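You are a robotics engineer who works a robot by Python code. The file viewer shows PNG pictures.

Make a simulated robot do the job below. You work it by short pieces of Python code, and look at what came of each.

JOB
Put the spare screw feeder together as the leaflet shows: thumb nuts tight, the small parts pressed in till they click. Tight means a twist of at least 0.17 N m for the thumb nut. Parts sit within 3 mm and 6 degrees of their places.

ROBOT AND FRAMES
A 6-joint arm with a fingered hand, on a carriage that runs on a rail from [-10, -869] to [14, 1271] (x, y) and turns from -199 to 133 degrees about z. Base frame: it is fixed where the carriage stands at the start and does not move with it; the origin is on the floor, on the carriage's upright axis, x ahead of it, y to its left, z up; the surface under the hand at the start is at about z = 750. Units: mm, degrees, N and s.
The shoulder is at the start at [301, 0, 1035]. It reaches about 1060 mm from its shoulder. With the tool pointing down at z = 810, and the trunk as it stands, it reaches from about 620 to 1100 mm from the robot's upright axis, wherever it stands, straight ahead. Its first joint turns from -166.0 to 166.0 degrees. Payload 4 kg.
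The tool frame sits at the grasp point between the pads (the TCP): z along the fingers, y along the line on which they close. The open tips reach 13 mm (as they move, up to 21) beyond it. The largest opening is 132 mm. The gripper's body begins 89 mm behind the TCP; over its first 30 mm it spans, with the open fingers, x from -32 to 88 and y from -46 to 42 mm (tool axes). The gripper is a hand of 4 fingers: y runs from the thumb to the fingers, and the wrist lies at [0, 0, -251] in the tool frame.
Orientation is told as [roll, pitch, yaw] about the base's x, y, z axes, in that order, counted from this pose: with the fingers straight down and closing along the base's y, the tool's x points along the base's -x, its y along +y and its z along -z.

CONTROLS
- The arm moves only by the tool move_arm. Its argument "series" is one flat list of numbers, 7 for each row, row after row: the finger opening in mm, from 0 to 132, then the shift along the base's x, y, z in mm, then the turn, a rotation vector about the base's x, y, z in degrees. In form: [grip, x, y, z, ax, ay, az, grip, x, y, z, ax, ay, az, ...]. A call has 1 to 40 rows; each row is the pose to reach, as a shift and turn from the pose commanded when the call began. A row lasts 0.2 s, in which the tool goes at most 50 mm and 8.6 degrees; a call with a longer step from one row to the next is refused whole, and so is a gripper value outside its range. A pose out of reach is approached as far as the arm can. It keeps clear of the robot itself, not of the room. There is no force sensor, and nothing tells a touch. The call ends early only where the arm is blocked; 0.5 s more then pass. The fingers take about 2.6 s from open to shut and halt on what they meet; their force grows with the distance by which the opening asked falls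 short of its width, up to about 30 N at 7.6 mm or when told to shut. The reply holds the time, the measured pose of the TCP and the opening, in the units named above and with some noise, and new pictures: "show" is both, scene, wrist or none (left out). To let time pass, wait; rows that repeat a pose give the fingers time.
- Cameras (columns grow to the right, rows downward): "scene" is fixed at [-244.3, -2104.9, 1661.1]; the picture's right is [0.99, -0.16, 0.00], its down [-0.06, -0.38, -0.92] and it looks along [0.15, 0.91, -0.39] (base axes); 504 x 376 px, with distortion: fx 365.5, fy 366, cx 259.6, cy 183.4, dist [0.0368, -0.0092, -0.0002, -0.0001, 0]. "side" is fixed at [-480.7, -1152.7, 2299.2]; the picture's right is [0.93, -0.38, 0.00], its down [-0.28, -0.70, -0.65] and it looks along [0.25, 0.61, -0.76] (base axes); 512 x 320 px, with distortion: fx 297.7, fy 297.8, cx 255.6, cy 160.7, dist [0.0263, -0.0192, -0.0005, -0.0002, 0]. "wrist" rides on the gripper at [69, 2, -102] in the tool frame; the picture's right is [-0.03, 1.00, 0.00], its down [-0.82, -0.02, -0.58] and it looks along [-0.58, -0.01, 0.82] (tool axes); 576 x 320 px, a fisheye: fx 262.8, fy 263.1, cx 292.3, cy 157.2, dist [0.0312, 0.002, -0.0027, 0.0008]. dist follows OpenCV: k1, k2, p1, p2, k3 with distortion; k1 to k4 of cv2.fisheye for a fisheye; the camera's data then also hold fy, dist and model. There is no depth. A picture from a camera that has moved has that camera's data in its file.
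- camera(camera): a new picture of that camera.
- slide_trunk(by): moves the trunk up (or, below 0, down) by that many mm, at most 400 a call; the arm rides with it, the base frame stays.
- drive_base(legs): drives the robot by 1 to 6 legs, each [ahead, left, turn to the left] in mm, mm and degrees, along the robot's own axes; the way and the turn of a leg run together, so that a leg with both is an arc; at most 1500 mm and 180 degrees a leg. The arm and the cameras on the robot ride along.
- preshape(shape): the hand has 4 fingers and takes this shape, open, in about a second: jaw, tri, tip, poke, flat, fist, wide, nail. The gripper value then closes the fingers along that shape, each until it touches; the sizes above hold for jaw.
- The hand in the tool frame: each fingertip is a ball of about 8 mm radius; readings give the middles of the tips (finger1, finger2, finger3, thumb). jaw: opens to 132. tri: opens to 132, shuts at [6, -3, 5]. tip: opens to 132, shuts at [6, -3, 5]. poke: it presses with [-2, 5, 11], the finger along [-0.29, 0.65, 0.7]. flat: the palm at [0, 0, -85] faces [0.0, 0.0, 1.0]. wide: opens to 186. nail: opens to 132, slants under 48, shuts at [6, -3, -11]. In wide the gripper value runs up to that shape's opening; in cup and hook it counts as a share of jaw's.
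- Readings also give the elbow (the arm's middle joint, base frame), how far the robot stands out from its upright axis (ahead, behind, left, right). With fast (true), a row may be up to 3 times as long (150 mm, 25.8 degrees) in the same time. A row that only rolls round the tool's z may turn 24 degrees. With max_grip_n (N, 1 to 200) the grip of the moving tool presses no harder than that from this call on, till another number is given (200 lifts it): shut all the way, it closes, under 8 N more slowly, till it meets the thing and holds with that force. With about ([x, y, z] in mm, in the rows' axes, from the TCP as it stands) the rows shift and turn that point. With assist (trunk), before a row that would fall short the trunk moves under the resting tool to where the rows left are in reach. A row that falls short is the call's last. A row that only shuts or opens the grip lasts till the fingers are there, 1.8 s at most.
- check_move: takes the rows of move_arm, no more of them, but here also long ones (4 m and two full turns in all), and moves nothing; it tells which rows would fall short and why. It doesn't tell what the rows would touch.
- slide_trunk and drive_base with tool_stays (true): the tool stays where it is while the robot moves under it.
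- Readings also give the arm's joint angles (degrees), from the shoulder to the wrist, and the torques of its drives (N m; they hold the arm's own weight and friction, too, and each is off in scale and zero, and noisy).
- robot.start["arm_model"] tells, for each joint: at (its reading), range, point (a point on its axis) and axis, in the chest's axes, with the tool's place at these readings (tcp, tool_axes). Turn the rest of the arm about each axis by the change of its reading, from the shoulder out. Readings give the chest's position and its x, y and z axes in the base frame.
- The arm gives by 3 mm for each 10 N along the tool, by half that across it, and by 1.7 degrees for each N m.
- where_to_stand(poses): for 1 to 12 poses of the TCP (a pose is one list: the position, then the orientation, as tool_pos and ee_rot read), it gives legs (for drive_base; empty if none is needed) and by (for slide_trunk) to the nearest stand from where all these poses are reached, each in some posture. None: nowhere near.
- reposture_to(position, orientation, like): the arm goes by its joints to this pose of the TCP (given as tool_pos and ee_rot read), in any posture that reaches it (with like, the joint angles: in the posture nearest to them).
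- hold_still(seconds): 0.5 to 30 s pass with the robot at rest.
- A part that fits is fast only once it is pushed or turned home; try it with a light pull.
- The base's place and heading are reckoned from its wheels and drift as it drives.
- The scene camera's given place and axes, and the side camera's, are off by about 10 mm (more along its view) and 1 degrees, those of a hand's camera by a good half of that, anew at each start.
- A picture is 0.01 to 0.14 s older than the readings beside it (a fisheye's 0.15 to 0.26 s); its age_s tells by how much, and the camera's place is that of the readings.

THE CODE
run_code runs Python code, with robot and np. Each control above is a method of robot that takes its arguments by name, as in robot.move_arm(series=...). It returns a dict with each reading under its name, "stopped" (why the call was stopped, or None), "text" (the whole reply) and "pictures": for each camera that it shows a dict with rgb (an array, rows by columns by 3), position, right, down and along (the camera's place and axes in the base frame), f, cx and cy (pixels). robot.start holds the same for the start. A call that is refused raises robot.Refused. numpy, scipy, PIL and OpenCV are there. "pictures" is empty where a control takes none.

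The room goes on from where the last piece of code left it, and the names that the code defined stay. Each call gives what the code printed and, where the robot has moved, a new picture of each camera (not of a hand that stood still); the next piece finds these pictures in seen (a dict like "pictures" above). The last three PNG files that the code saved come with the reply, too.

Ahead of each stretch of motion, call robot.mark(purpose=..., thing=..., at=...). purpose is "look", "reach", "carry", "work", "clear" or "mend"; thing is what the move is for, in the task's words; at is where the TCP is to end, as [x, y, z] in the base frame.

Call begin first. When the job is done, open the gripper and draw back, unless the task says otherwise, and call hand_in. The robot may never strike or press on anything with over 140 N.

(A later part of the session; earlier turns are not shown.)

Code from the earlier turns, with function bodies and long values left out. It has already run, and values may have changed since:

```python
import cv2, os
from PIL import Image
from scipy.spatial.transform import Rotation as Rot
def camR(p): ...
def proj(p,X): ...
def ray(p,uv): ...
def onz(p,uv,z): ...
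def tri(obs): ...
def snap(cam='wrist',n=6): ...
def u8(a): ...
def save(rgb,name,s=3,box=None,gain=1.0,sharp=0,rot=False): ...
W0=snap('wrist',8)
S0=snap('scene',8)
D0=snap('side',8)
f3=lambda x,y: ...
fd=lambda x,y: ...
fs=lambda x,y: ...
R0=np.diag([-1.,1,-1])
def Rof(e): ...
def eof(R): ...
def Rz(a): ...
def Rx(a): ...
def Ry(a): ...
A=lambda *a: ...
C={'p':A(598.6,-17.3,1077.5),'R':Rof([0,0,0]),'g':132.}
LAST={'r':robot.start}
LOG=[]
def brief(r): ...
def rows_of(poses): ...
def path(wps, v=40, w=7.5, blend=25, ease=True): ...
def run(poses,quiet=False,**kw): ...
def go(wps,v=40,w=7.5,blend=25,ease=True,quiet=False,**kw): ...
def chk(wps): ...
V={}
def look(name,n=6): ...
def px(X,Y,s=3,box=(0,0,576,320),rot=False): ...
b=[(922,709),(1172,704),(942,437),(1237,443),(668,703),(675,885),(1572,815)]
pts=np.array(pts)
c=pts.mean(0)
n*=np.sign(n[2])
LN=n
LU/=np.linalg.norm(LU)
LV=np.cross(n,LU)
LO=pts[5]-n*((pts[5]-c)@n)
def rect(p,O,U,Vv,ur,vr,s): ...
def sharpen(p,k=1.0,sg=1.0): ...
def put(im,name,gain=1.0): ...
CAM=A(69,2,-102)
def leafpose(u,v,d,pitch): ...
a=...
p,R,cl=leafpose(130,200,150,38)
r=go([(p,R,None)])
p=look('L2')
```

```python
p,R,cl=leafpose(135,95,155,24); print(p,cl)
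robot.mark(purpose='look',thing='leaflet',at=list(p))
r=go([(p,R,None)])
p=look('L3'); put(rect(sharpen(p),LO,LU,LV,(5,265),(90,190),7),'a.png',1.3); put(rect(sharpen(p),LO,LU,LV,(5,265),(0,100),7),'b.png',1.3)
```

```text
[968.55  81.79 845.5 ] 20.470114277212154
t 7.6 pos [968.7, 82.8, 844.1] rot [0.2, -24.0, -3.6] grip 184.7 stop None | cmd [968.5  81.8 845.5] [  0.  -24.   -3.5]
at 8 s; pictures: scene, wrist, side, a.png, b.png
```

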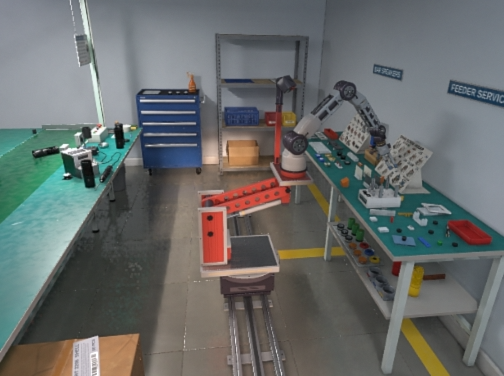

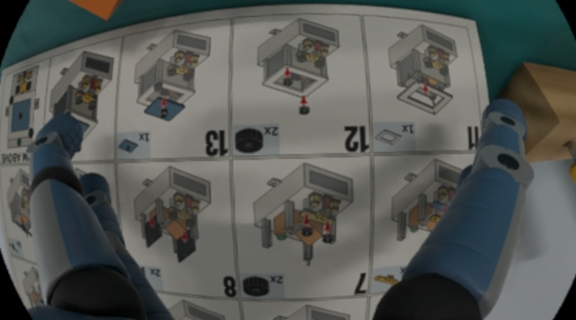

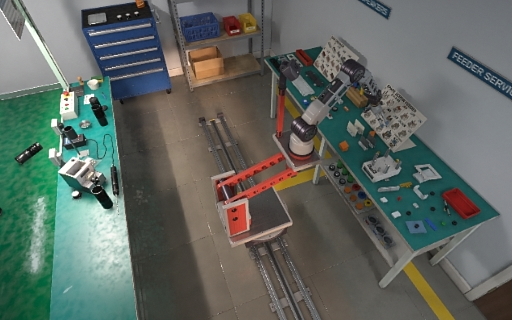

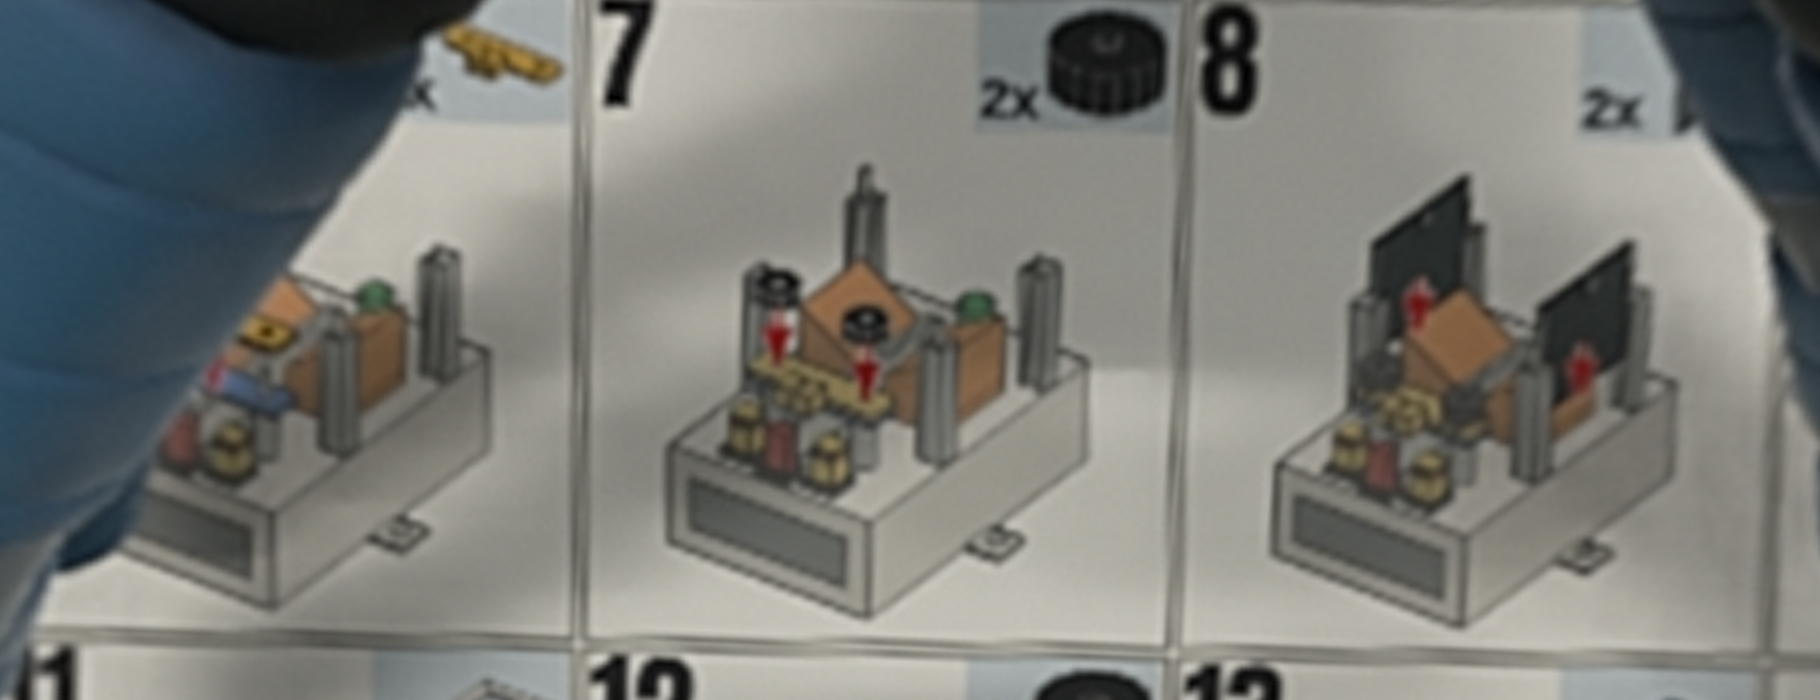

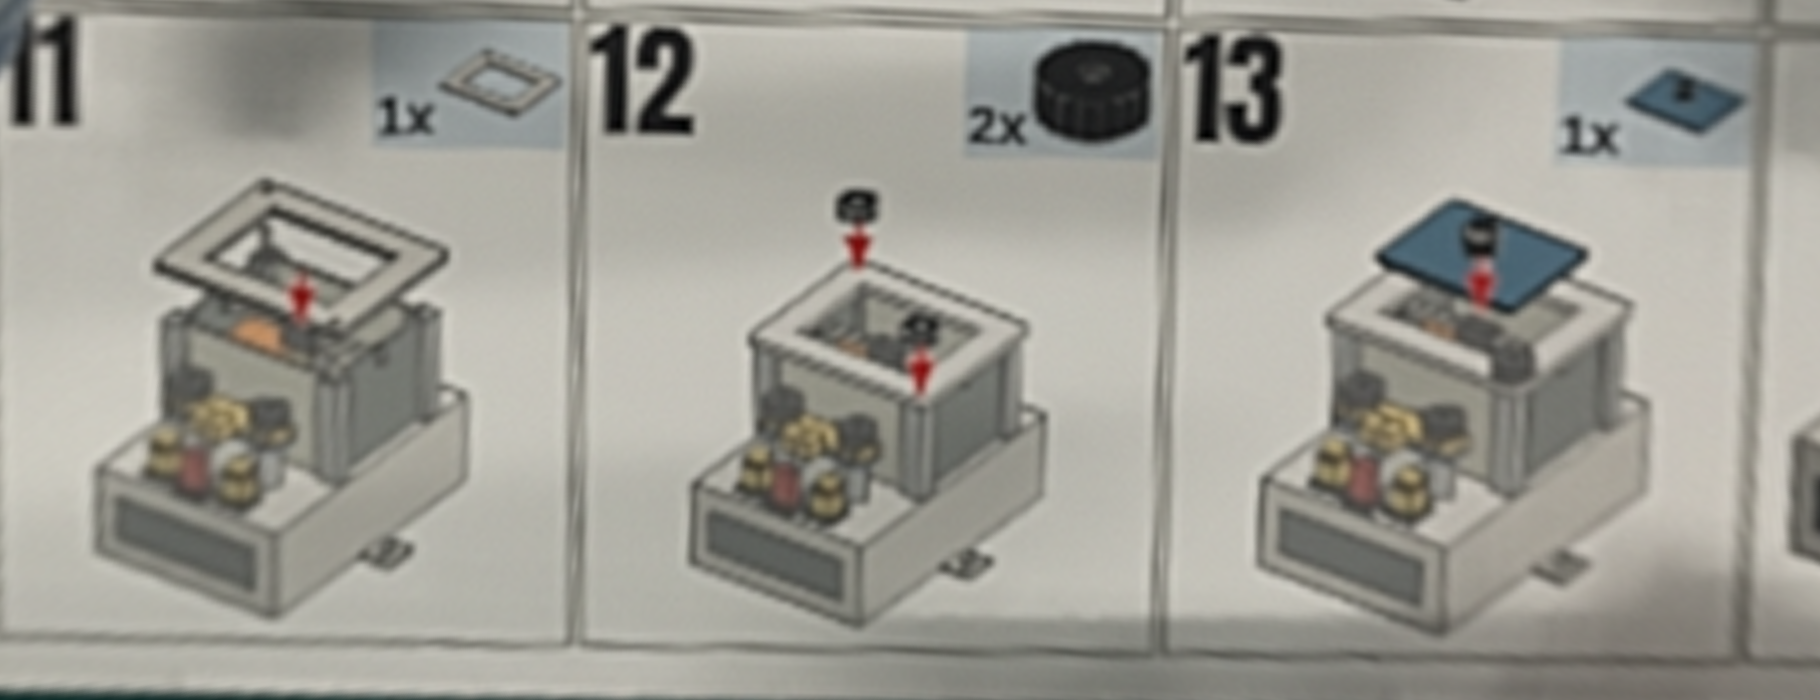

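```python
p,R,cl=leafpose(328,205,150,34); print(p,cl)
robot.mark(purpose='look',thing='leaflet',at=list(p))
r=go([(p,R,None)])
p=look('L4'); put(rect(sharpen(p),LO,LU,LV,(175,432),(175,285),7),'a.png',1.3)
p,R,cl=leafpose(333,98,157,24); print(p,cl)
robot.mark(purpose='look',thing='leaflet',at=list(p))
r=go([(p,R,None)])
p=look('L5'); put(rect(sharpen(p),LO,LU,LV,(250,432),(90,190),10),'b.png',1.3); put(rect(sharpen(p),LO,LU,LV,(250,432),(0,100),10),'c.png',1.3)
```

```text
[1030.64 -113.41  958.24] 22.11090473603045
t 9.7 pos [1032.5, -112.6, 958.3] rot [-0.2, -34.1, -3.6] grip 184.7 stop None | cmd [1030.6 -113.4  958.2] [  0.  -34.   -3.5]
[ 957.25 -115.79  852.74] 22.470114277212204
t 11.4 pos [956.4, -117.8, 853.5] rot [-0.2, -23.9, -3.6] grip 184.7 stop None | cmd [ 957.2 -115.8  852.7] [  0.  -24.   -3.5]
at 11 s; pictures: scene, wrist, side, a.png, b.png, c.png
```

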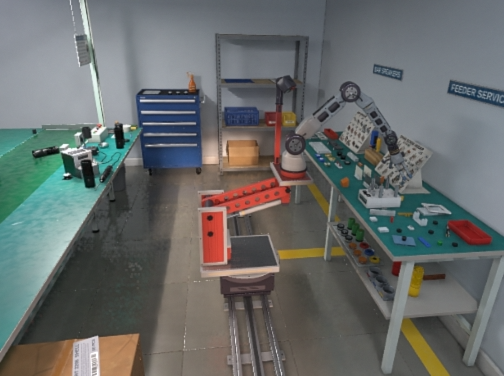

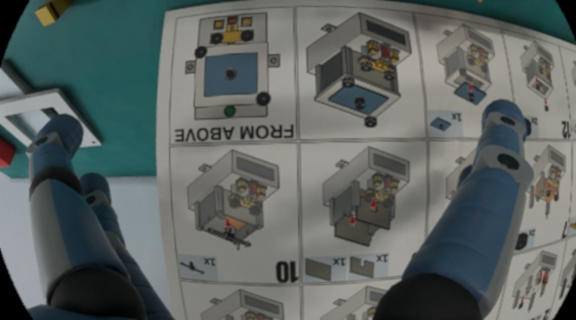

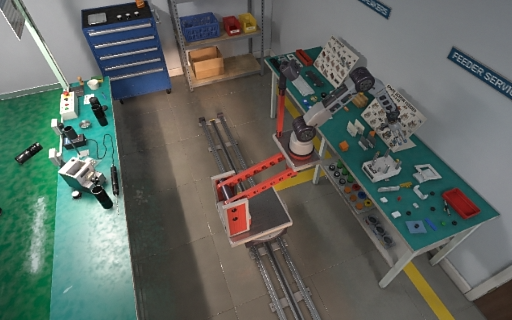

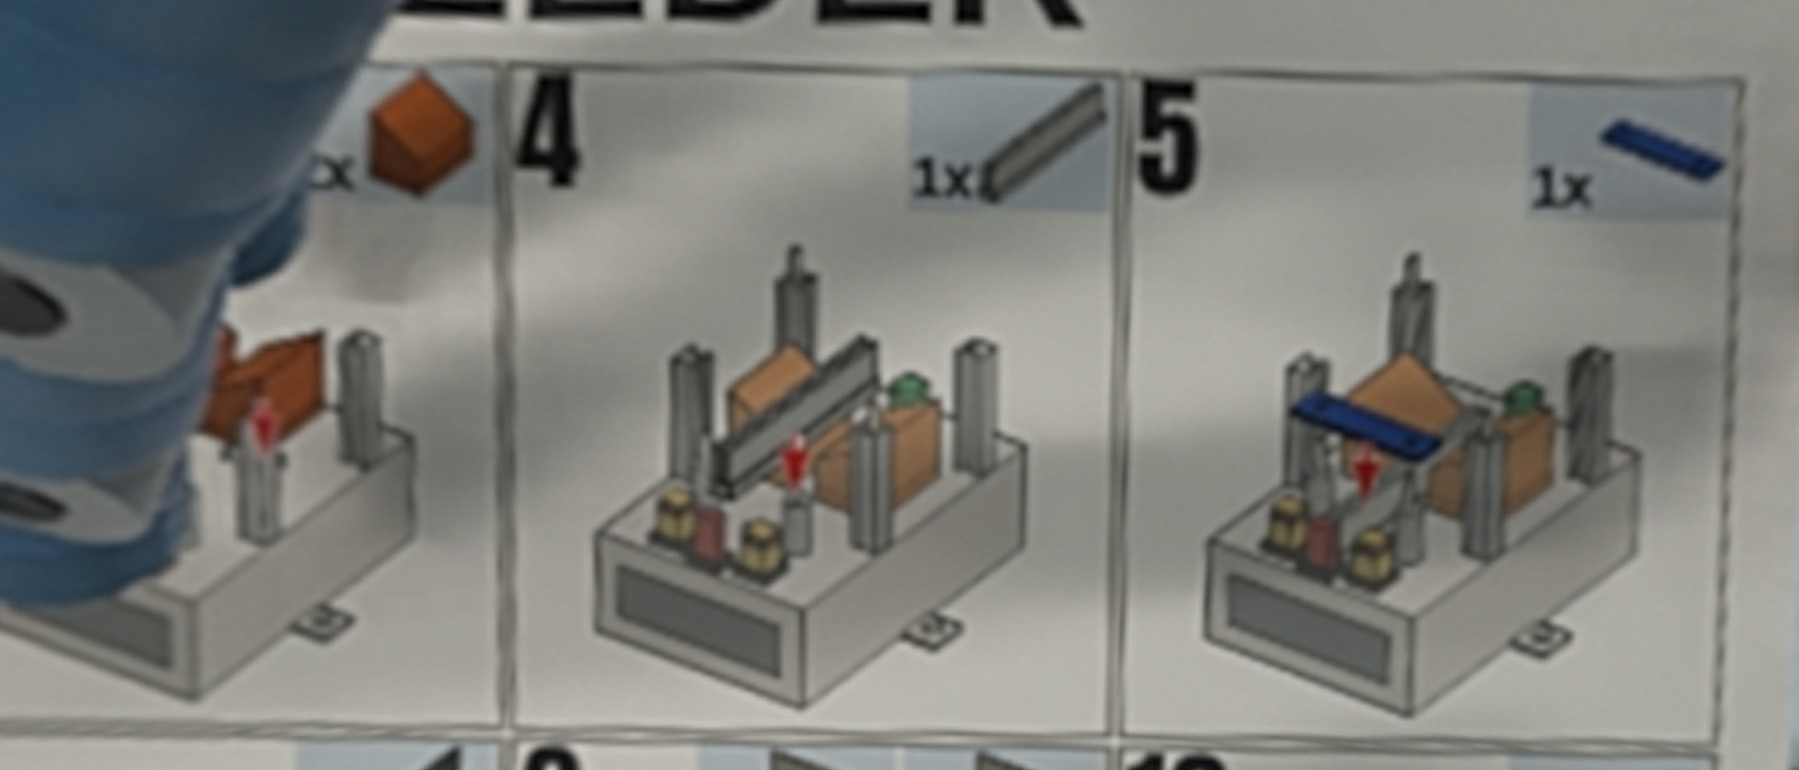

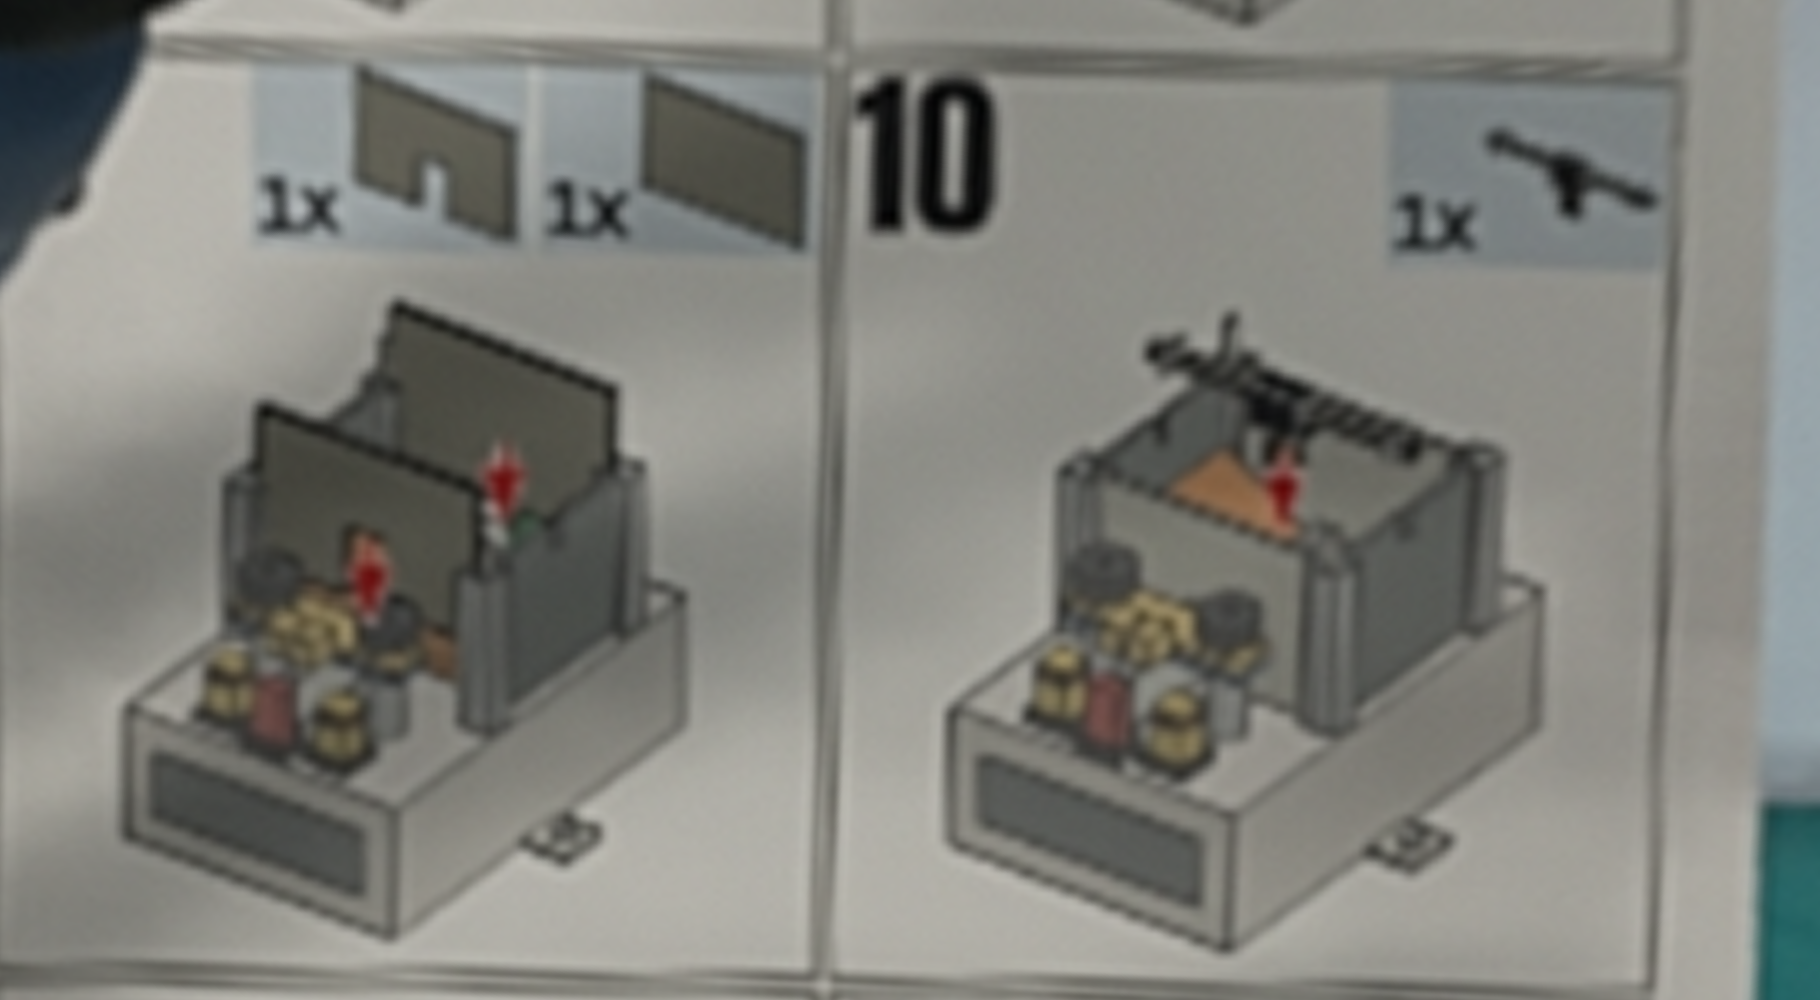

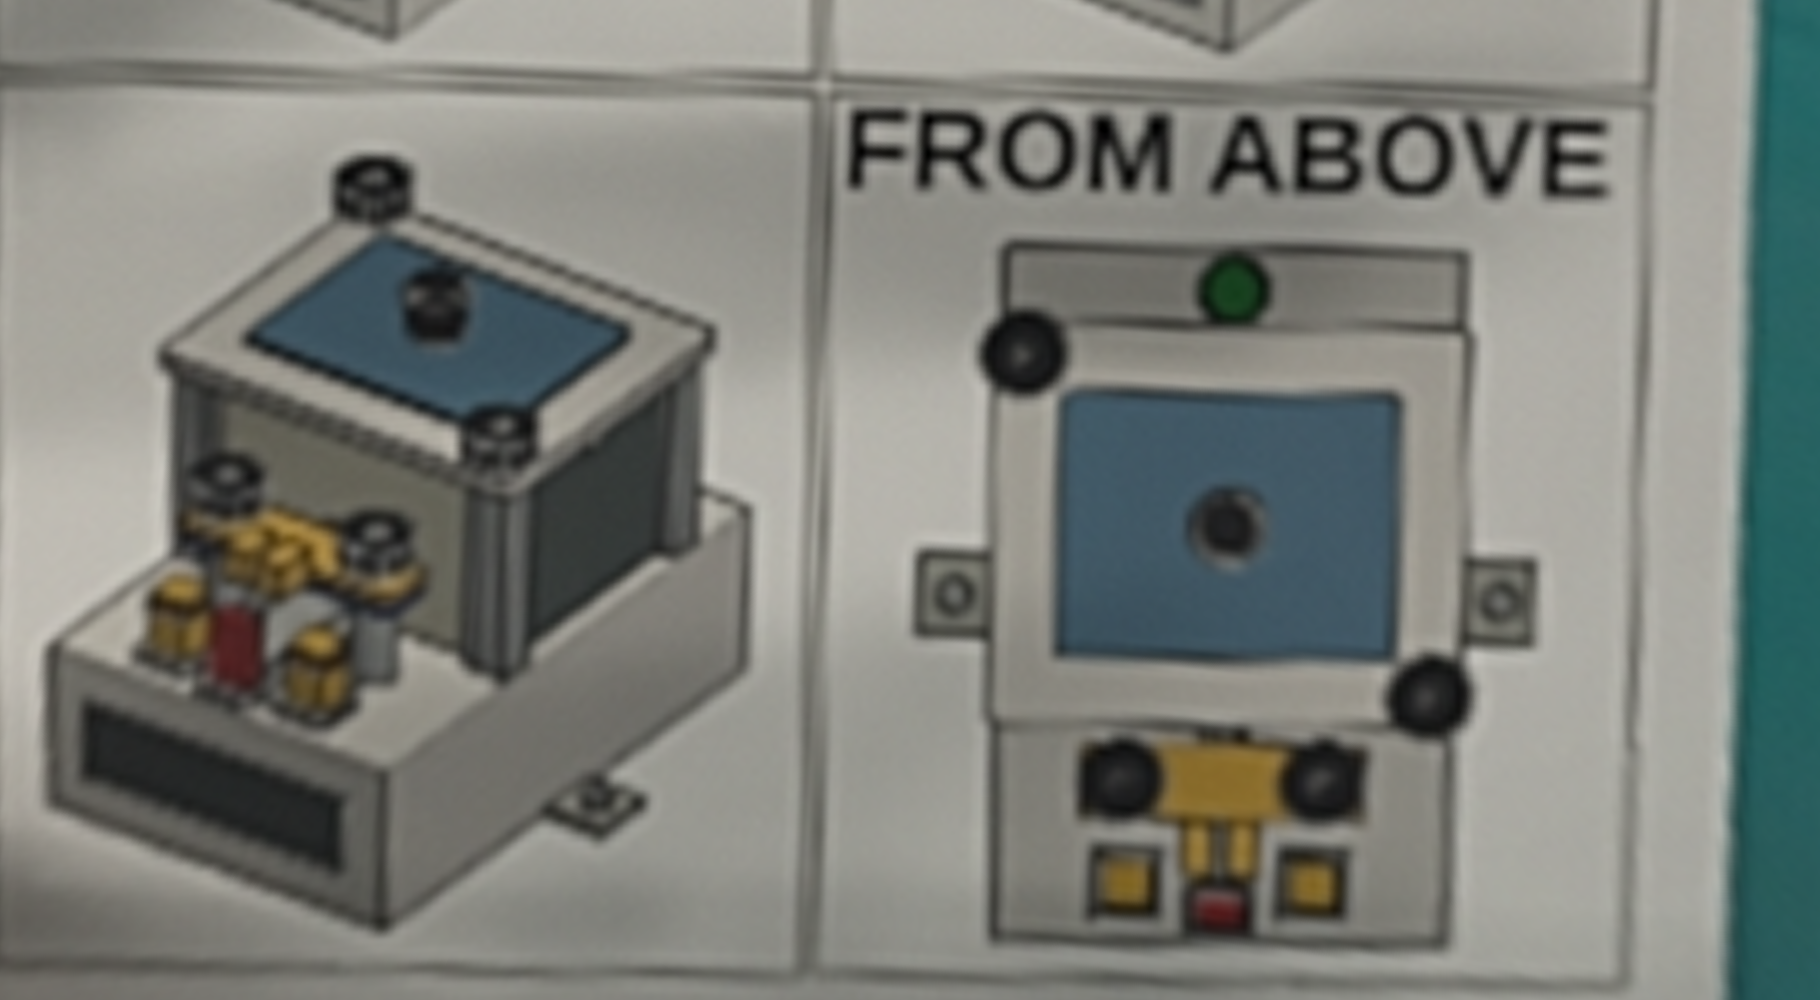

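```python
for i in range(5):
    r=robot.camera(camera='wrist'); p=r['pictures']['wrist']; print(p['position'],np.array2string(p['along'],precision=5),np.array2string(p['right'],precision=5),p['age_s'])
print(r.keys())
for k,p in V.items():
    if 'tp' in p:
        print(k,p['tR'].T@(p['position']-p['tp']),np.array2string(p['tR'].T@p['along'],precision=4),np.array2string(p['tR'].T@p['right'],precision=4),'| cmd',p['cR'].T@(p['position']-p['cp']),np.array2string(p['cR'].T@p['along'],precision=4))
print(LAST['r']['text'])
import os; print(os.cpu_count())
```

```text
[ 852.  -108.3  916.7] [ 0.856  -0.0707 -0.5123] [0.0877 0.9961 0.0091] 0.2
[ 852.  -108.3  916.7] [ 0.856  -0.0707 -0.5123] [0.0877 0.9961 0.0091] 0.2
[ 852.  -108.3  916.7] [ 0.856  -0.0707 -0.5123] [0.0877 0.9961 0.0091] 0.2
[ 852.  -108.3  916.7] [ 0.856  -0.0707 -0.5123] [0.0877 0.9961 0.0091] 0.2
[ 852.  -108.3  916.7] [ 0.856  -0.0707 -0.5123] [0.0877 0.9961 0.0091] 0.2
dict_keys(['stopped', 'text', 'taken', 'pictures'])
L1 [  68.05    0.1  -101.36] [-0.5786 -0.0154  0.8155] [-0.0249  0.9997  0.0011] | cmd [  69.     0.8 -101. ] [-0.5757 -0.0154  0.8175]
L2 [  70.69    0.48 -101.69] [-0.5781 -0.015   0.8159] [-0.0275  0.9996 -0.0012] | cmd [  70.26    1.62 -102.9 ] [-0.5796 -0.0173  0.8148]
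L3 [  69.8     1.95 -101.89] [-0.5783 -0.0151  0.8157] [-0.0267  0.9997 -0.0004] | cmd [  70.28    2.8  -100.58] [-0.5783 -0.0137  0.8157]
L4 [  72.25    0.91 -101.82] [-0.578  -0.0126  0.816 ] [-0.024   0.9997 -0.0016] | cmd [  70.89    2.38 -100.72] [-0.5794 -0.0171  0.8149]
L5 [  70.2     2.58 -100.25] [-0.5776 -0.014   0.8163] [-0.0265  0.9996 -0.0017] | cmd [  70.37    1.05 -101.35] [-0.5761 -0.0183  0.8173]
t: 11.4
tool_pos: [956.4, -117.8, 853.5]
ee_rot: [-0.2, -23.9, -3.6]
grip_width: 184.7
shape: wide
fingertips: [[18.6, 102.7, -13.2], [-18.1, 103.3, -12.8], [-17.5, -103.5, -12.9], [17.7, -100.0, -14.0]]
joint angles: [11.2, 37.9, 0.0, 102.1, 10.3, 16.5, -106.8]
joint torques: [-0.3, -22.9, 0.18, -4.02, 0.03, -0.6, -0.05]
elbow: [588.8, -56.2, 1344.3]
joints allow a turn about the tool's z of: [280.0, -60.0]
trunk travel left (down, up): [-350.0, 278.0]
robot x, y, heading: [-1.0, 0.5, 0.1]
stands out: [986.0, 300.0, 1503.0, 1100.0]
chest position: [301.6, 0.3, 1034.6]
chest axes: [[1.0, 0.0, 0.0], [0.0, 1.0, 0.0], [0.0, 0.0, 1.0]]
2
at 11 s; pictures: none, as the robot has not moved
```

```python
from scipy.optimize import least_squares
def gray(im): return cv2.cvtColor(np.asarray(im,np.float32),cv2.COLOR_RGB2GRAY)
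def fingermask(p,pad=6):
    im=cv2.GaussianBlur(p['rgb'],(0,0),1.5); r,g,b=im[...,0],im[...,1],im[...,2]
    return None
def subpix(res):
    y,x=np.unravel_index(np.argmax(res),res.shape)
    if not(0<y<res.shape[0]-1 and 0<x<res.shape[1]-1): return None
    dx=(res[y,x-1]-res[y,x+1])/(2*(res[y,x-1]-2*res[y,x]+res[y,x+1])); dy=(res[y-1,x]-res[y+1,x])/(2*(res[y-1,x]-2*res[y,x]+res[y+1,x]))
    return x+dx,y+dy,res[y,x]
def planar_tracks(names,O,U,Vv,ur,vr,s=2.,half=14,srch=16,thr=0.9,nmax=60,mind=18,blur=1.5,pre='P',VV=None):
    VV=VV or V
    ims={k:cv2.GaussianBlur(gray(rect(VV[k],O,U,Vv,ur,vr,s)),(0,0),blur) for k in names}
    toX=lambda x,y:O+(ur[0]+x/s)*U+(vr[1]-y/s)*Vv
    tr={}
    for k in names:
        g=ims[k]; cs=cv2.goodFeaturesToTrack(g,nmax*3,0.02,mind,blockSize=9)
        cnt=0
        for x,y in cs[:,0].astype(int):
            m=half+srch
            if x<m or y<m or x>=g.shape[1]-m or y>=g.shape[0]-m: continue
            T=g[y-half:y+half+1,x-half:x+half+1]
            if T.min()<=0.5: continue
            ob=[(k,proj(VV[k],toX(x,y)))]
            for j in names:
                if j==k: continue
                Wn=ims[j][y-m:y+m+1,x-m:x+m+1]
                q=subpix(cv2.matchTemplate(Wn,T,cv2.TM_CCOEFF_NORMED))
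                if q and q[2]>thr:
                    uv=proj(VV[j],toX(x+q[0]-srch,y+q[1]-srch))
                    if 8<uv[0]<568 and 6<uv[1]<314: ob.append((j,uv))
            if len(ob)>=2: tr[f'{pre}{k}_{x}_{y}']=(toX(x,y),ob); cnt+=1
            if cnt>=nmax: break
    return tr
names=['w0','L1','L2','L3','L4','L5']
V['w0'].update(tp=A(598.8,-17.7,1077.8),tR=Rof([0,.1,0]),cp=A(598.6,-17.3,1077.5),cR=Rof([0,0,0]),j=robot.start['joint angles'])
TR=planar_tracks(names,LO,LU,LV,(-20,450),(-20,330),half=18,srch=20,thr=0.88,nmax=70)
print(len(TR),{k:sum(any(o[0]==k for o in t[1]) for t in TR.values()) for k in names})
# free SfM of the cameras against a planar target
def setpose(p,pos,Rc):
    q=dict(p); q['position']=pos; q['right'],q['down'],q['along']=Rc; return q
keys=list(TR); obs=[(i,names.index(k),uv) for i,t in enumerate(keys) for k,uv in TR[t][1]]
oi=np.array([o[0] for o in obs]); ov=np.array([o[1] for o in obs]); ouv=np.array([o[2] for o in obs])
X0=np.array([TR[t][0] for t in keys]); uv0=(X0-LO)@np.array([LU,LV]).T
def camsof(x): return [setpose(V[k],V[k]['position']+x[6*i:6*i+3],camR(V[k])@Rot.from_rotvec(x[6*i+3:6*i+6],degrees=True).as_matrix().T) for i,k in enumerate(names)]
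def res(x):
    cs=camsof(x); uv=x[36:].reshape(-1,2); X=LO+uv[:,:1]*LU+uv[:,1:]*LV
    e=np.zeros((len(obs),2))
    for i,c in enumerate(cs): m=ov==i; e[m]=proj(c,X[oi[m]])-ouv[m]
    return np.concatenate([e.ravel(),x[:36]*0.02])
from scipy.sparse import lil_matrix
Sp=lil_matrix((2*len(obs)+36,36+2*len(keys)),dtype=int)
for n_,(i,v,_) in enumerate(obs):
    Sp[2*n_:2*n_+2,6*v:6*v+6]=1; Sp[2*n_:2*n_+2,36+2*i:38+2*i]=1
for i in range(36): Sp[2*len(obs)+i,i]=1
sol=least_squares(res,np.concatenate([np.zeros(36),uv0.ravel()]),jac_sparsity=Sp,loss='cauchy',f_scale=0.3,x_scale='jac',max_nfev=200)
e=res(sol.x)[:-36]; print(np.median(abs(e)),np.percentile(abs(e),90)); print(sol.x[:36].reshape(6,6))
SF=camsof(sol.x)
```

```text
420 {'w0': 290, 'L1': 269, 'L2': 149, 'L3': 171, 'L4': 117, 'L5': 175}
0.17323054789939363 2.4424525347648203
[[-3.6  -1.01  1.57  0.52 -0.01 -0.1 ]
 [ 0.96  1.4   0.73  0.51  0.04 -0.36]
 [ 2.53  0.29 -1.09  0.44  0.24  0.05]
 [ 1.82 -1.1  -2.45  0.18  0.19  0.14]
 [ 1.63 -0.51 -0.17  0.02 -0.16 -0.22]
 [ 1.11 -1.01 -0.2  -0.41 -0.23 -0.24]]
at 11 s; pictures: none, as the robot has not moved
```

```python
def orth(M):
    u,_,vt=np.linalg.svd(M); return u@vt
RC0=orth(np.array([[-0.0258,0.9997,-0.0006],np.cross([-0.578,-0.0145,0.8159],[-0.0258,0.9997,-0.0006]),[-0.578,-0.0145,0.8159]]))
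print(RC0)
TC0=A(69.6,1.4,-101.6)
am=robot.start['arm_model']
def fk(j,chest=A(301.55,0.3,1034.6),cR=np.eye(3)):
    p=A(am['tcp']); R=A(am['tool_axes']).T
    for i in range(6,-1,-1):
        ax=A(am['axis'][i])
        if not ax.any(): continue
        Q=Rot.from_rotvec(ax/np.linalg.norm(ax)*(j[i]-am['at'][i]),degrees=True).as_matrix(); c=A(am['point'][i])
        p=c+Q@(p-c); R=Q@R
    return chest+cR@p,cR@R
def srcs(p):
    Rt=orth(camR(p).T@RC0)
    return {'cmd':(p['cp'],p['cR']),'meas':(p['tp'],p['tR']),'cam':(p['position']-Rt@TC0,Rt),'fk':fk(p['j'])}
for k in names:
    s=srcs(V[k]); print(k,*[f"{a}:{s[a][0]-s['cmd'][0]}{Rot.from_matrix(s[a][1]@s['cmd'][1].T).as_rotvec(degrees=True)}" for a in ('meas','cam','fk')])
# clean tracks and refit
e=np.linalg.norm(res(sol.x)[:-36].reshape(-1,2),axis=1); w=(e<0.8).astype(float)
def res2(x): 
    r=res(x); r[:-36]*=np.repeat(w,2); return r
sol=least_squares(res2,sol.x,jac_sparsity=Sp,loss='soft_l1',f_scale=0.3,x_scale='jac',max_nfev=300,tr_options={'atol':1e-12,'btol':1e-12},ftol=1e-12)
SF=camsof(sol.x); print(np.median(abs(res(sol.x)[:-36])))
for a in ('cmd','meas','cam','fk'):
    def rr(x):
        G=Rot.from_rotvec(x[3:6],degrees=True).as_matrix(); out=[]
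        for c,k in zip(SF,names):
            pos=LO+x[:3]+(1+x[6]/100)*G@(c['position']-LO); Rc=camR(c)@G.T
            tp,tR=srcs(V[k])[a]
            out+=list(tp+tR@(TC0+x[7:10])-pos)+list(4*Rot.from_matrix(tR@Rot.from_rotvec(x[10:13],degrees=True).as_matrix()@RC0.T@Rc).as_rotvec(degrees=True))
        return np.array(out+list(x[7:10]/8))
    s=least_squares(rr,np.zeros(13)); q=s.fun[:36].reshape(6,6); print(a,s.x,'rms',np.sqrt((q**2).mean(0))/[1,1,1,4,4,4])
```

```text
[[-0.03  1.   -0.  ]
 [-0.82 -0.02 -0.58]
 [-0.58 -0.01  0.82]]
w0 meas:[ 0.2 -0.4  0.3][0.  0.1 0. ] cam:[ 0.56 -0.19  0.01][ 0.02 -0.09  0.07] fk:[0.62 0.45 0.09][-0.  0. -0.]
L1 meas:[-1.3  0.7 -0.6][0.  0.2 0. ] cam:[ 0.32 -0.71 -0.79][-0.1   0.16  0.05] fk:[ 0.07  0.57 -0.08][-0.02  0.1  -0.  ]
L2 meas:[-0.3   0.86  1.43][-0.32 -0.08 -0.05] cam:[-1.26 -0.06  0.85][-0.23 -0.1  -0.1 ] fk:[-0.03  0.78 -0.22][-0.26 -0.08  0.04]
L3 meas:[ 0.15  1.01 -1.4 ][ 0.18 -0.01 -0.02] cam:[-0.09  1.51 -1.17][ 0.19 -0.03 -0.07] fk:[ 0.2   1.23 -2.13][ 0.15  0.01 -0.09]
L4 meas:[1.86 0.81 0.06][-0.17 -0.09 -0.21] cam:[-0.47  0.69 -1.26][-0.18 -0.08 -0.09] fk:[ 2.06  1.31 -0.67][-0.13 -0.14 -0.12]
L5 meas:[-0.85 -2.01  0.76][-0.18  0.11 -0.18] cam:[-0.81 -0.77 -0.79][-0.1   0.14 -0.19] fk:[-0.32 -0.68 -0.25][-0.13  0.09 -0.2 ]
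0.07313654979964213
cmd [ 2.64  0.89 21.74  0.14 -1.97  0.33 -2.49 -3.1   4.29 -8.62 -0.74 -0.59 -0.88] rms [3.61 2.94 3.3  0.37 1.21 1.81]
meas [ -0.03   1.19  22.1    0.09  -1.81   0.5   -2.38  -1.95   3.82 -10.18  -0.85  -0.47  -1.07] rms [4.06 3.37 2.88 0.43 1.16 1.87]
cam [ 1.04  2.73 19.64  0.38 -1.85  0.3  -2.39 -1.42  4.64 -7.16 -1.04 -0.46 -0.78] rms [3.7  3.3  2.92 0.36 1.18 1.79]
fk [ 3.7   2.24 21.2   0.09 -1.91  0.42 -2.44 -4.31  4.85 -8.7  -0.8  -0.53 -0.99] rms [4.15 3.29 3.09 0.4  1.16 1.83]
at 11 s; pictures: none, as the robot has not moved
```

```python
print(sol.x[:36].reshape(6,6))
HE={'t':TC0.copy(),'R':RC0.copy(),'k':np.zeros(4)}   # camera in tool frame; k: df, dcx, dcy, dk1
K0={k:V['w0'][k] for k in('f','fy','cx','cy','dist','model')}
def meanpose(p):
    s=srcs(p); w={'cmd':.15,'meas':.3,'cam':.3,'fk':.25}
    if p.get('nofk'): w={'cmd':.2,'meas':.4,'cam':.4}
    pos=sum(w[a]*s[a][0] for a in w); R=orth(sum(w[a]*s[a][1] for a in w)); return pos,R
def mkcam(tp,tR,he=None,rgb=None):
    he=he or HE; Rc=he['R']@tR.T; k=he['k']
    q=dict(K0,position=tp+tR@he['t'],right=Rc[0],down=Rc[1],along=Rc[2],rgb=rgb,tp=tp,tR=tR)
    q['f']=K0['f']+k[0]; q['fy']=K0['fy']+k[0]; q['cx']=K0['cx']+k[1]; q['cy']=K0['cy']+k[2]; q['dist']=K0['dist']+A(k[3]*.01,0,0,0)
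    return q
rv=lambda v: Rot.from_rotvec(v,degrees=True).as_matrix()
def BA(tracks,names,sp=0.7,sr=0.08,spx=0.25,he_sig=(5,.6),k_sig=(1e-3,)*4,planes=None,iters=15,verbose=True,he0=None,init=None):
    he0=he0 or {'t':TC0,'R':RC0,'k':np.zeros(4)}
    keys=[t for t in tracks if sum(o[0] in names for o in tracks[t][1])>=2]
    obs=[(i,names.index(k),uv) for i,t in enumerate(keys) for k,uv in tracks[t][1] if k in names]
    oi=np.array([o[0] for o in obs]); ov=np.array([o[1] for o in obs]); ouv=np.array([o[2] for o in obs])
    X=np.array([tracks[t][0] for t in keys],float); X00=X.copy(); nv=len(names); mp=[meanpose(V[k]) for k in names]
    x=np.zeros(10+6*nv); sig=np.array([he_sig[0]]*3+[he_sig[1]]*3+list(k_sig)+([sp]*3+[sr]*3)*nv)
    if init is not None:
        x[:10]=init['x'][:10]
        for i,k in enumerate(names):
            if k in init['names']: j=init['names'].index(k); x[10+6*i:16+6*i]=init['x'][10+6*j:16+6*j]
    heof=lambda x:{'t':he0['t']+x[:3],'R':he0['R']@rv(x[3:6]).T,'k':he0['k']+x[6:10]}
    def cam(x,i): return mkcam(mp[i][0]+x[10+6*i:13+6*i],rv(x[13+6*i:16+6*i])@mp[i][1],heof(x),V[names[i]]['rgb'])
    for it in range(iters):
        n=len(x); Hc=np.diag(1/sig**2); g=-x/sig**2; Hp=np.tile(np.eye(3)/400,(len(X),1,1)); gp=-(X-X00)/400; Hx=np.zeros((len(X),n,3)); E=np.zeros((len(obs),2))
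        fs_=max(2.0*spx,3.0*0.6**it)
        for i in range(nv):
            m=np.where(ov==i)[0]
            if not len(m): continue
            c=cam(x,i); Xi=X[oi[m]]; u0=proj(c,Xi); e=ouv[m]-u0; E[m]=e
            w=1/(1+(e**2).sum(1)/fs_**2)/spx**2
            idx=list(range(10))+list(range(10+6*i,16+6*i)); Jc=np.zeros((len(m),2,16))
            for a,j in enumerate(idx):
                y=x.copy(); y[j]+=1e-3; Jc[:,:,a]=(proj(cam(y,i),Xi)-u0)/1e-3
            Jp=np.stack([(proj(c,Xi+1e-3*np.eye(3)[a])-u0)/1e-3 for a in range(3)],-1)
            Hc[np.ix_(idx,idx)]+=np.einsum('n,nia,nib->ab',w,Jc,Jc); g[idx]+=np.einsum('n,nia,ni->a',w,Jc,e)
            np.add.at(Hp,oi[m],np.einsum('n,nia,nib->nab',w,Jp,Jp)); np.add.at(gp,oi[m],np.einsum('n,nia,ni->na',w,Jp,e))
            Hx[oi[m][:,None],np.array(idx)[None,:]]+=np.einsum('n,nia,nib->nab',w,Jc,Jp)
        Hi=np.linalg.inv(Hp); Y=Hx@Hi; S=Hc-np.tensordot(Y,Hx,([0,2],[0,2])); dx=np.linalg.solve(S,g-np.einsum('nab,nb->a',Y,gp))
        X+=np.einsum('nab,nb->na',Hi,gp-np.einsum('nab,a->nb',Hx,dx)); x+=dx
    cov=np.linalg.inv(S); sd=np.sqrt(np.diag(cov)); en=np.linalg.norm(E,axis=1)
    if verbose:
        print('px med/90%',np.median(en).round(3),np.percentile(en,90).round(2),'HE t',heof(x)['t'],'+-',sd[:3],'rot',x[3:6],'+-',sd[3:6],'k',x[6:10],sd[6:10])
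        if verbose>1:
            for i,k in enumerate(names): print(' ',k,(ov==i).sum(),x[10+6*i:16+6*i],np.median(en[ov==i]).round(2) if (ov==i).any() else '')
    return dict(x=x,names=names,he=heof(x),cams={k:cam(x,i) for i,k in enumerate(names)},X=dict(zip(keys,X)),err={t:en[oi==i].max() for i,t in enumerate(keys)},cov=cov)
B=BA(TR,names,verbose=2)
B2=BA(TR,names,k_sig=(2,2,2,.5),verbose=2)
```

```text
[[  4.94   0.43  13.45   0.49   1.94  -0.02]
 [  6.47   3.77  -3.99   0.3    1.8   -0.36]
 [  5.35   3.96  -2.28   0.38   2.43   0.13]
 [  1.72   1.8   -4.62   0.03   1.52   0.  ]
 [ -5.42 -10.89  -9.34  -0.49  -1.17   4.97]
 [  2.39  -1.91  -0.92  -0.05   1.74  -0.05]]
px med/90% 0.095 0.27 HE t [ 66.89  -0.1  -96.94] +- [0.84 1.03 0.86] rot [-0.51 -0.32  0.07] +- [0.1  0.12 0.09] k [-0. -0.  0. -0.] [0. 0. 0. 0.]
  w0 290 [ 0.03  0.79  0.6   0.1  -0.02  0.04] 0.15
  L1 269 [ 0.7  -0.82 -0.11 -0.02  0.07 -0.03] 0.1
  L2 149 [-2.25  2.01 -0.36  0.14  0.37  0.04] 0.09
  L3 171 [ 0.86  0.38 -0.47 -0.09 -0.11  0.03] 0.07
  L4 117 [ 0.2  -1.62 -1.05  0.06 -0.05 -0.07] 0.05
  L5 175 [ 1.01 -0.76  0.53 -0.17 -0.25 -0.  ] 0.07
px med/90% 0.094 0.27 HE t [ 66.73  -0.11 -96.9 ] +- [0.92 1.04 0.87] rot [-0.48 -0.36  0.06] +- [0.13 0.15 0.12] k [-0.16 -0.08  0.25 -0.05] [0.65 0.68 0.43 0.12]
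  w0 290 [ 0.1   0.76  0.57  0.1  -0.02  0.03] 0.15
  L1 269 [ 0.67 -0.79 -0.12 -0.01  0.07 -0.  ] 0.11
  L2 149 [-2.22  2.09 -0.39  0.14  0.37  0.07] 0.09
  L3 171 [ 0.82  0.38 -0.51 -0.09 -0.1   0.06] 0.07
  L4 117 [ 0.2  -1.65 -0.98  0.05 -0.07 -0.1 ] 0.05
  L5 175 [ 0.97 -0.81  0.57 -0.17 -0.24 -0.05] 0.07
at 11 s; pictures: none, as the robot has not moved
```

```python
r=robot.hold_still(seconds=0.5); LAST['r']=r; brief(r); print(r['joint angles'])
p=look('L5b'); print(p['position'],p['along'])
a=gray(V['L5']['rgb'])[20:280,170:420]; b=gray(p['rgb'])[20:280,170:420]
wm=np.eye(2,3,dtype=np.float32); cc,wm=cv2.findTransformECC(a,b,wm,cv2.MOTION_TRANSLATION); print(cc,np.array2string(wm,precision=3))
q1=robot.camera(camera='wrist')['pictures']['wrist']['rgb'].astype(float);q2=robot.camera(camera='wrist')['pictures']['wrist']['rgb'].astype(float); print((q1-q2).std())
print(robot.where_to_stand(poses=[[830,-780,780,0,0,0],[780,100,900,0,0,0],[700,-340,830,0,0,0],[640,-35,790,0,0,0]])['text'])
```

```text
t 11.9 pos [956.5, -117.8, 853.7] rot [-0.2, -23.8, -3.6] grip 184.7 stop None | cmd [ 957.2 -115.8  852.7] [  0.  -24.   -3.5]
[11.2, 37.9, 0.0, 102.0, 10.1, 16.7, -106.6]
[ 852.2 -108.2  917.1] [ 0.86 -0.07 -0.51]
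0.9944616202406956 [[ 1.     0.    -0.012]
 [ 0.     1.     3.064]]
2.283673157581327
legs: [[-3.5, -309.3, 0.0]]
by: 0.0
at 12 s; pictures: scene, wrist, side
```

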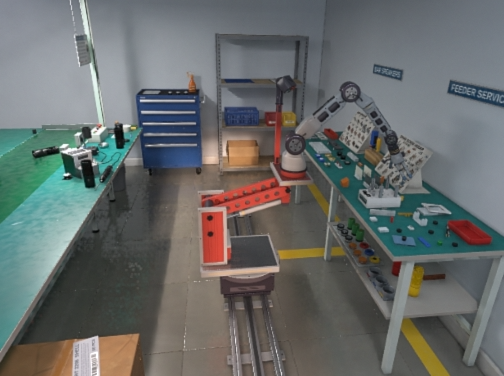

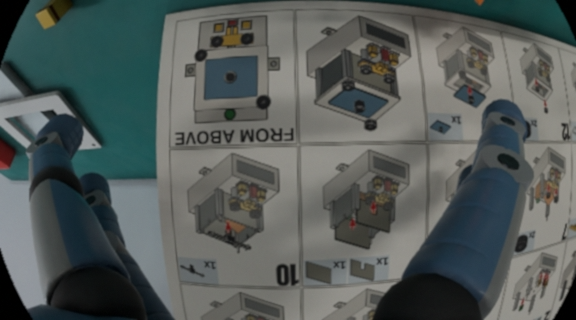

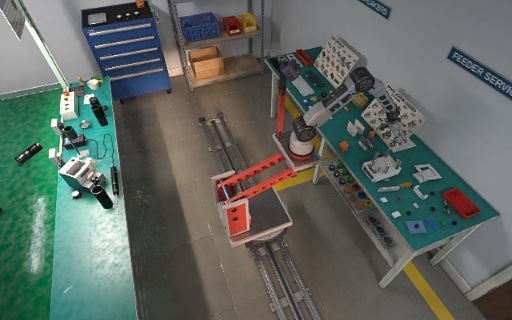

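```python
def look(name,n=8,wait=True):
    if wait: LAST['r']=robot.hold_still(seconds=0.5)
    p=snap('wrist',n); r=LAST['r']; p['tp']=A(r['tool_pos']); p['tR']=Rof(r['ee_rot']); p['cp']=C['p'].copy(); p['cR']=C['R'].copy(); p['tips']=r['fingertips']; p['gw']=r['grip_width']; p['j']=r['joint angles']
    p['chest']=A(r['chest position']); p['head']=r['robot x, y, heading'][2]; p['tq']=r['joint torques']
    V[name]=p; return p
for nm,a,b,c in [('front-left top',(455,245),(432,825),(412,575)),('yellow1',(640,462),(530,740),None),('yellow2',(522,548),(645,783),(675,590))]:
    ob=[(W0,f3(*a)),(D0,fd(*b))]+([(S0,fs(*c))] if c else []); print(nm,tri(ob))
robot.mark(purpose='reach',thing='feeder base and its parts',at=[716,-335,985])
r=go([((720,-5,985),Rof([0,0,0]),None)])
r=robot.drive_base(legs=[[-3.7,-330,0]]); print(r['text']); LAST['r']=r
```

```text
front-left top (array([ 648.27, -257.84,  766.85]), [array([ 4.1, -2.7]), array([1. , 1.6]), array([-0. , -1.8])])
yellow1 (array([ 820.2 , -181.13,  765.83]), [array([-0.3,  4. ]), array([-1.1,  0.6])])
yellow2 (array([ 905.86, -292.79,  750.  ]), [array([3.2, 2.4]), array([-0.2,  2.8]), array([-0.3, -2.2])])
t 14.3 pos [721.8, -5.4, 986.7] rot [-0.1, -0.3, 0.1] grip 184.7 stop None | cmd [720.  -5. 985.] [0. 0. 0.]
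t: 16.6
tool_pos: [716.5, -335.4, 986.7]
ee_rot: [0.0, -0.2, 0.2]
grip_width: 184.7
shape: wide
fingertips: [[18.6, 102.7, -13.2], [-18.1, 103.3, -12.8], [-17.5, -103.5, -12.9], [17.7, -100.0, -14.0]]
joint angles: [0.8, 8.9, 0.0, 120.9, 0.0, 50.0, -90.8]
joint torques: [-0.35, -13.59, 0.27, -4.65, -0.15, 0.09, 0.05]
elbow: [401.6, -331.6, 1449.5]
trunk travel left (down, up): [-350.0, 278.0]
robot x, y, heading: [-4.0, -329.8, 0.1]
stands out: [770.0, 300.0, 1833.0, 770.0]
chest position: [297.6, -329.4, 1035.3]
chest axes: [[1.0, 0.002, 0.0], [-0.002, 1.0, 0.0], [0.0, 0.0, 1.0]]
at 17 s; pictures: scene, wrist, side
```

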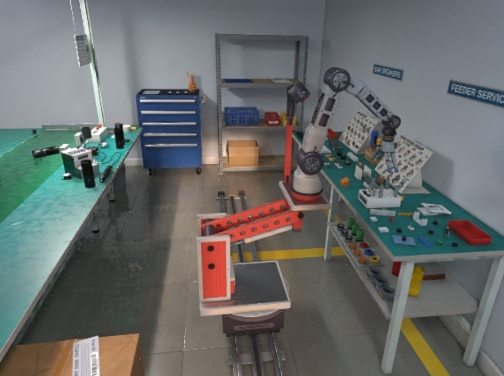

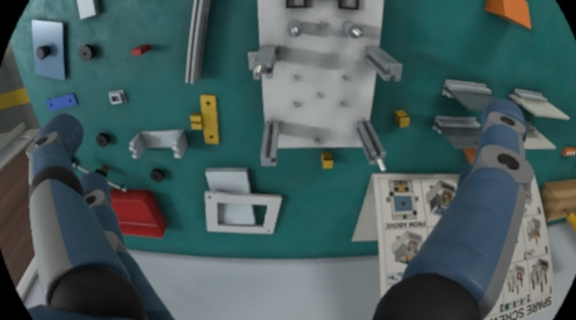

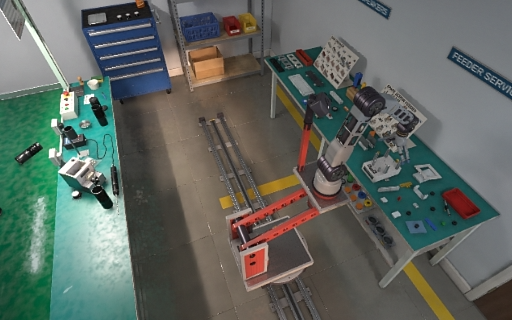

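```python
C['p']=C['p']+A(-3.9,-330,0)
p=look('A1'); brief(LAST['r']); print(p['chest'],LAST['r']['chest axes'])
save(p['rgb'],'a.png',3,None,1.15,0.7)
save(p['rgb'],'b.png',6,(0,0,300,250),1.15,0.8)
```

```text
t 17.1 pos [718.0, -334.1, 987.0] rot [0.0, -0.2, 0.2] grip 184.7 stop None | cmd [ 716.1 -335.   985. ] [0. 0. 0.]
[ 296.6 -329.9 1034.6] [[1.0, 0.0019, 0.0], [-0.0019, 1.0, 0.0], [0.0, 0.0, 1.0]]
at 17 s; pictures: scene, wrist, side, a.png, b.png
```

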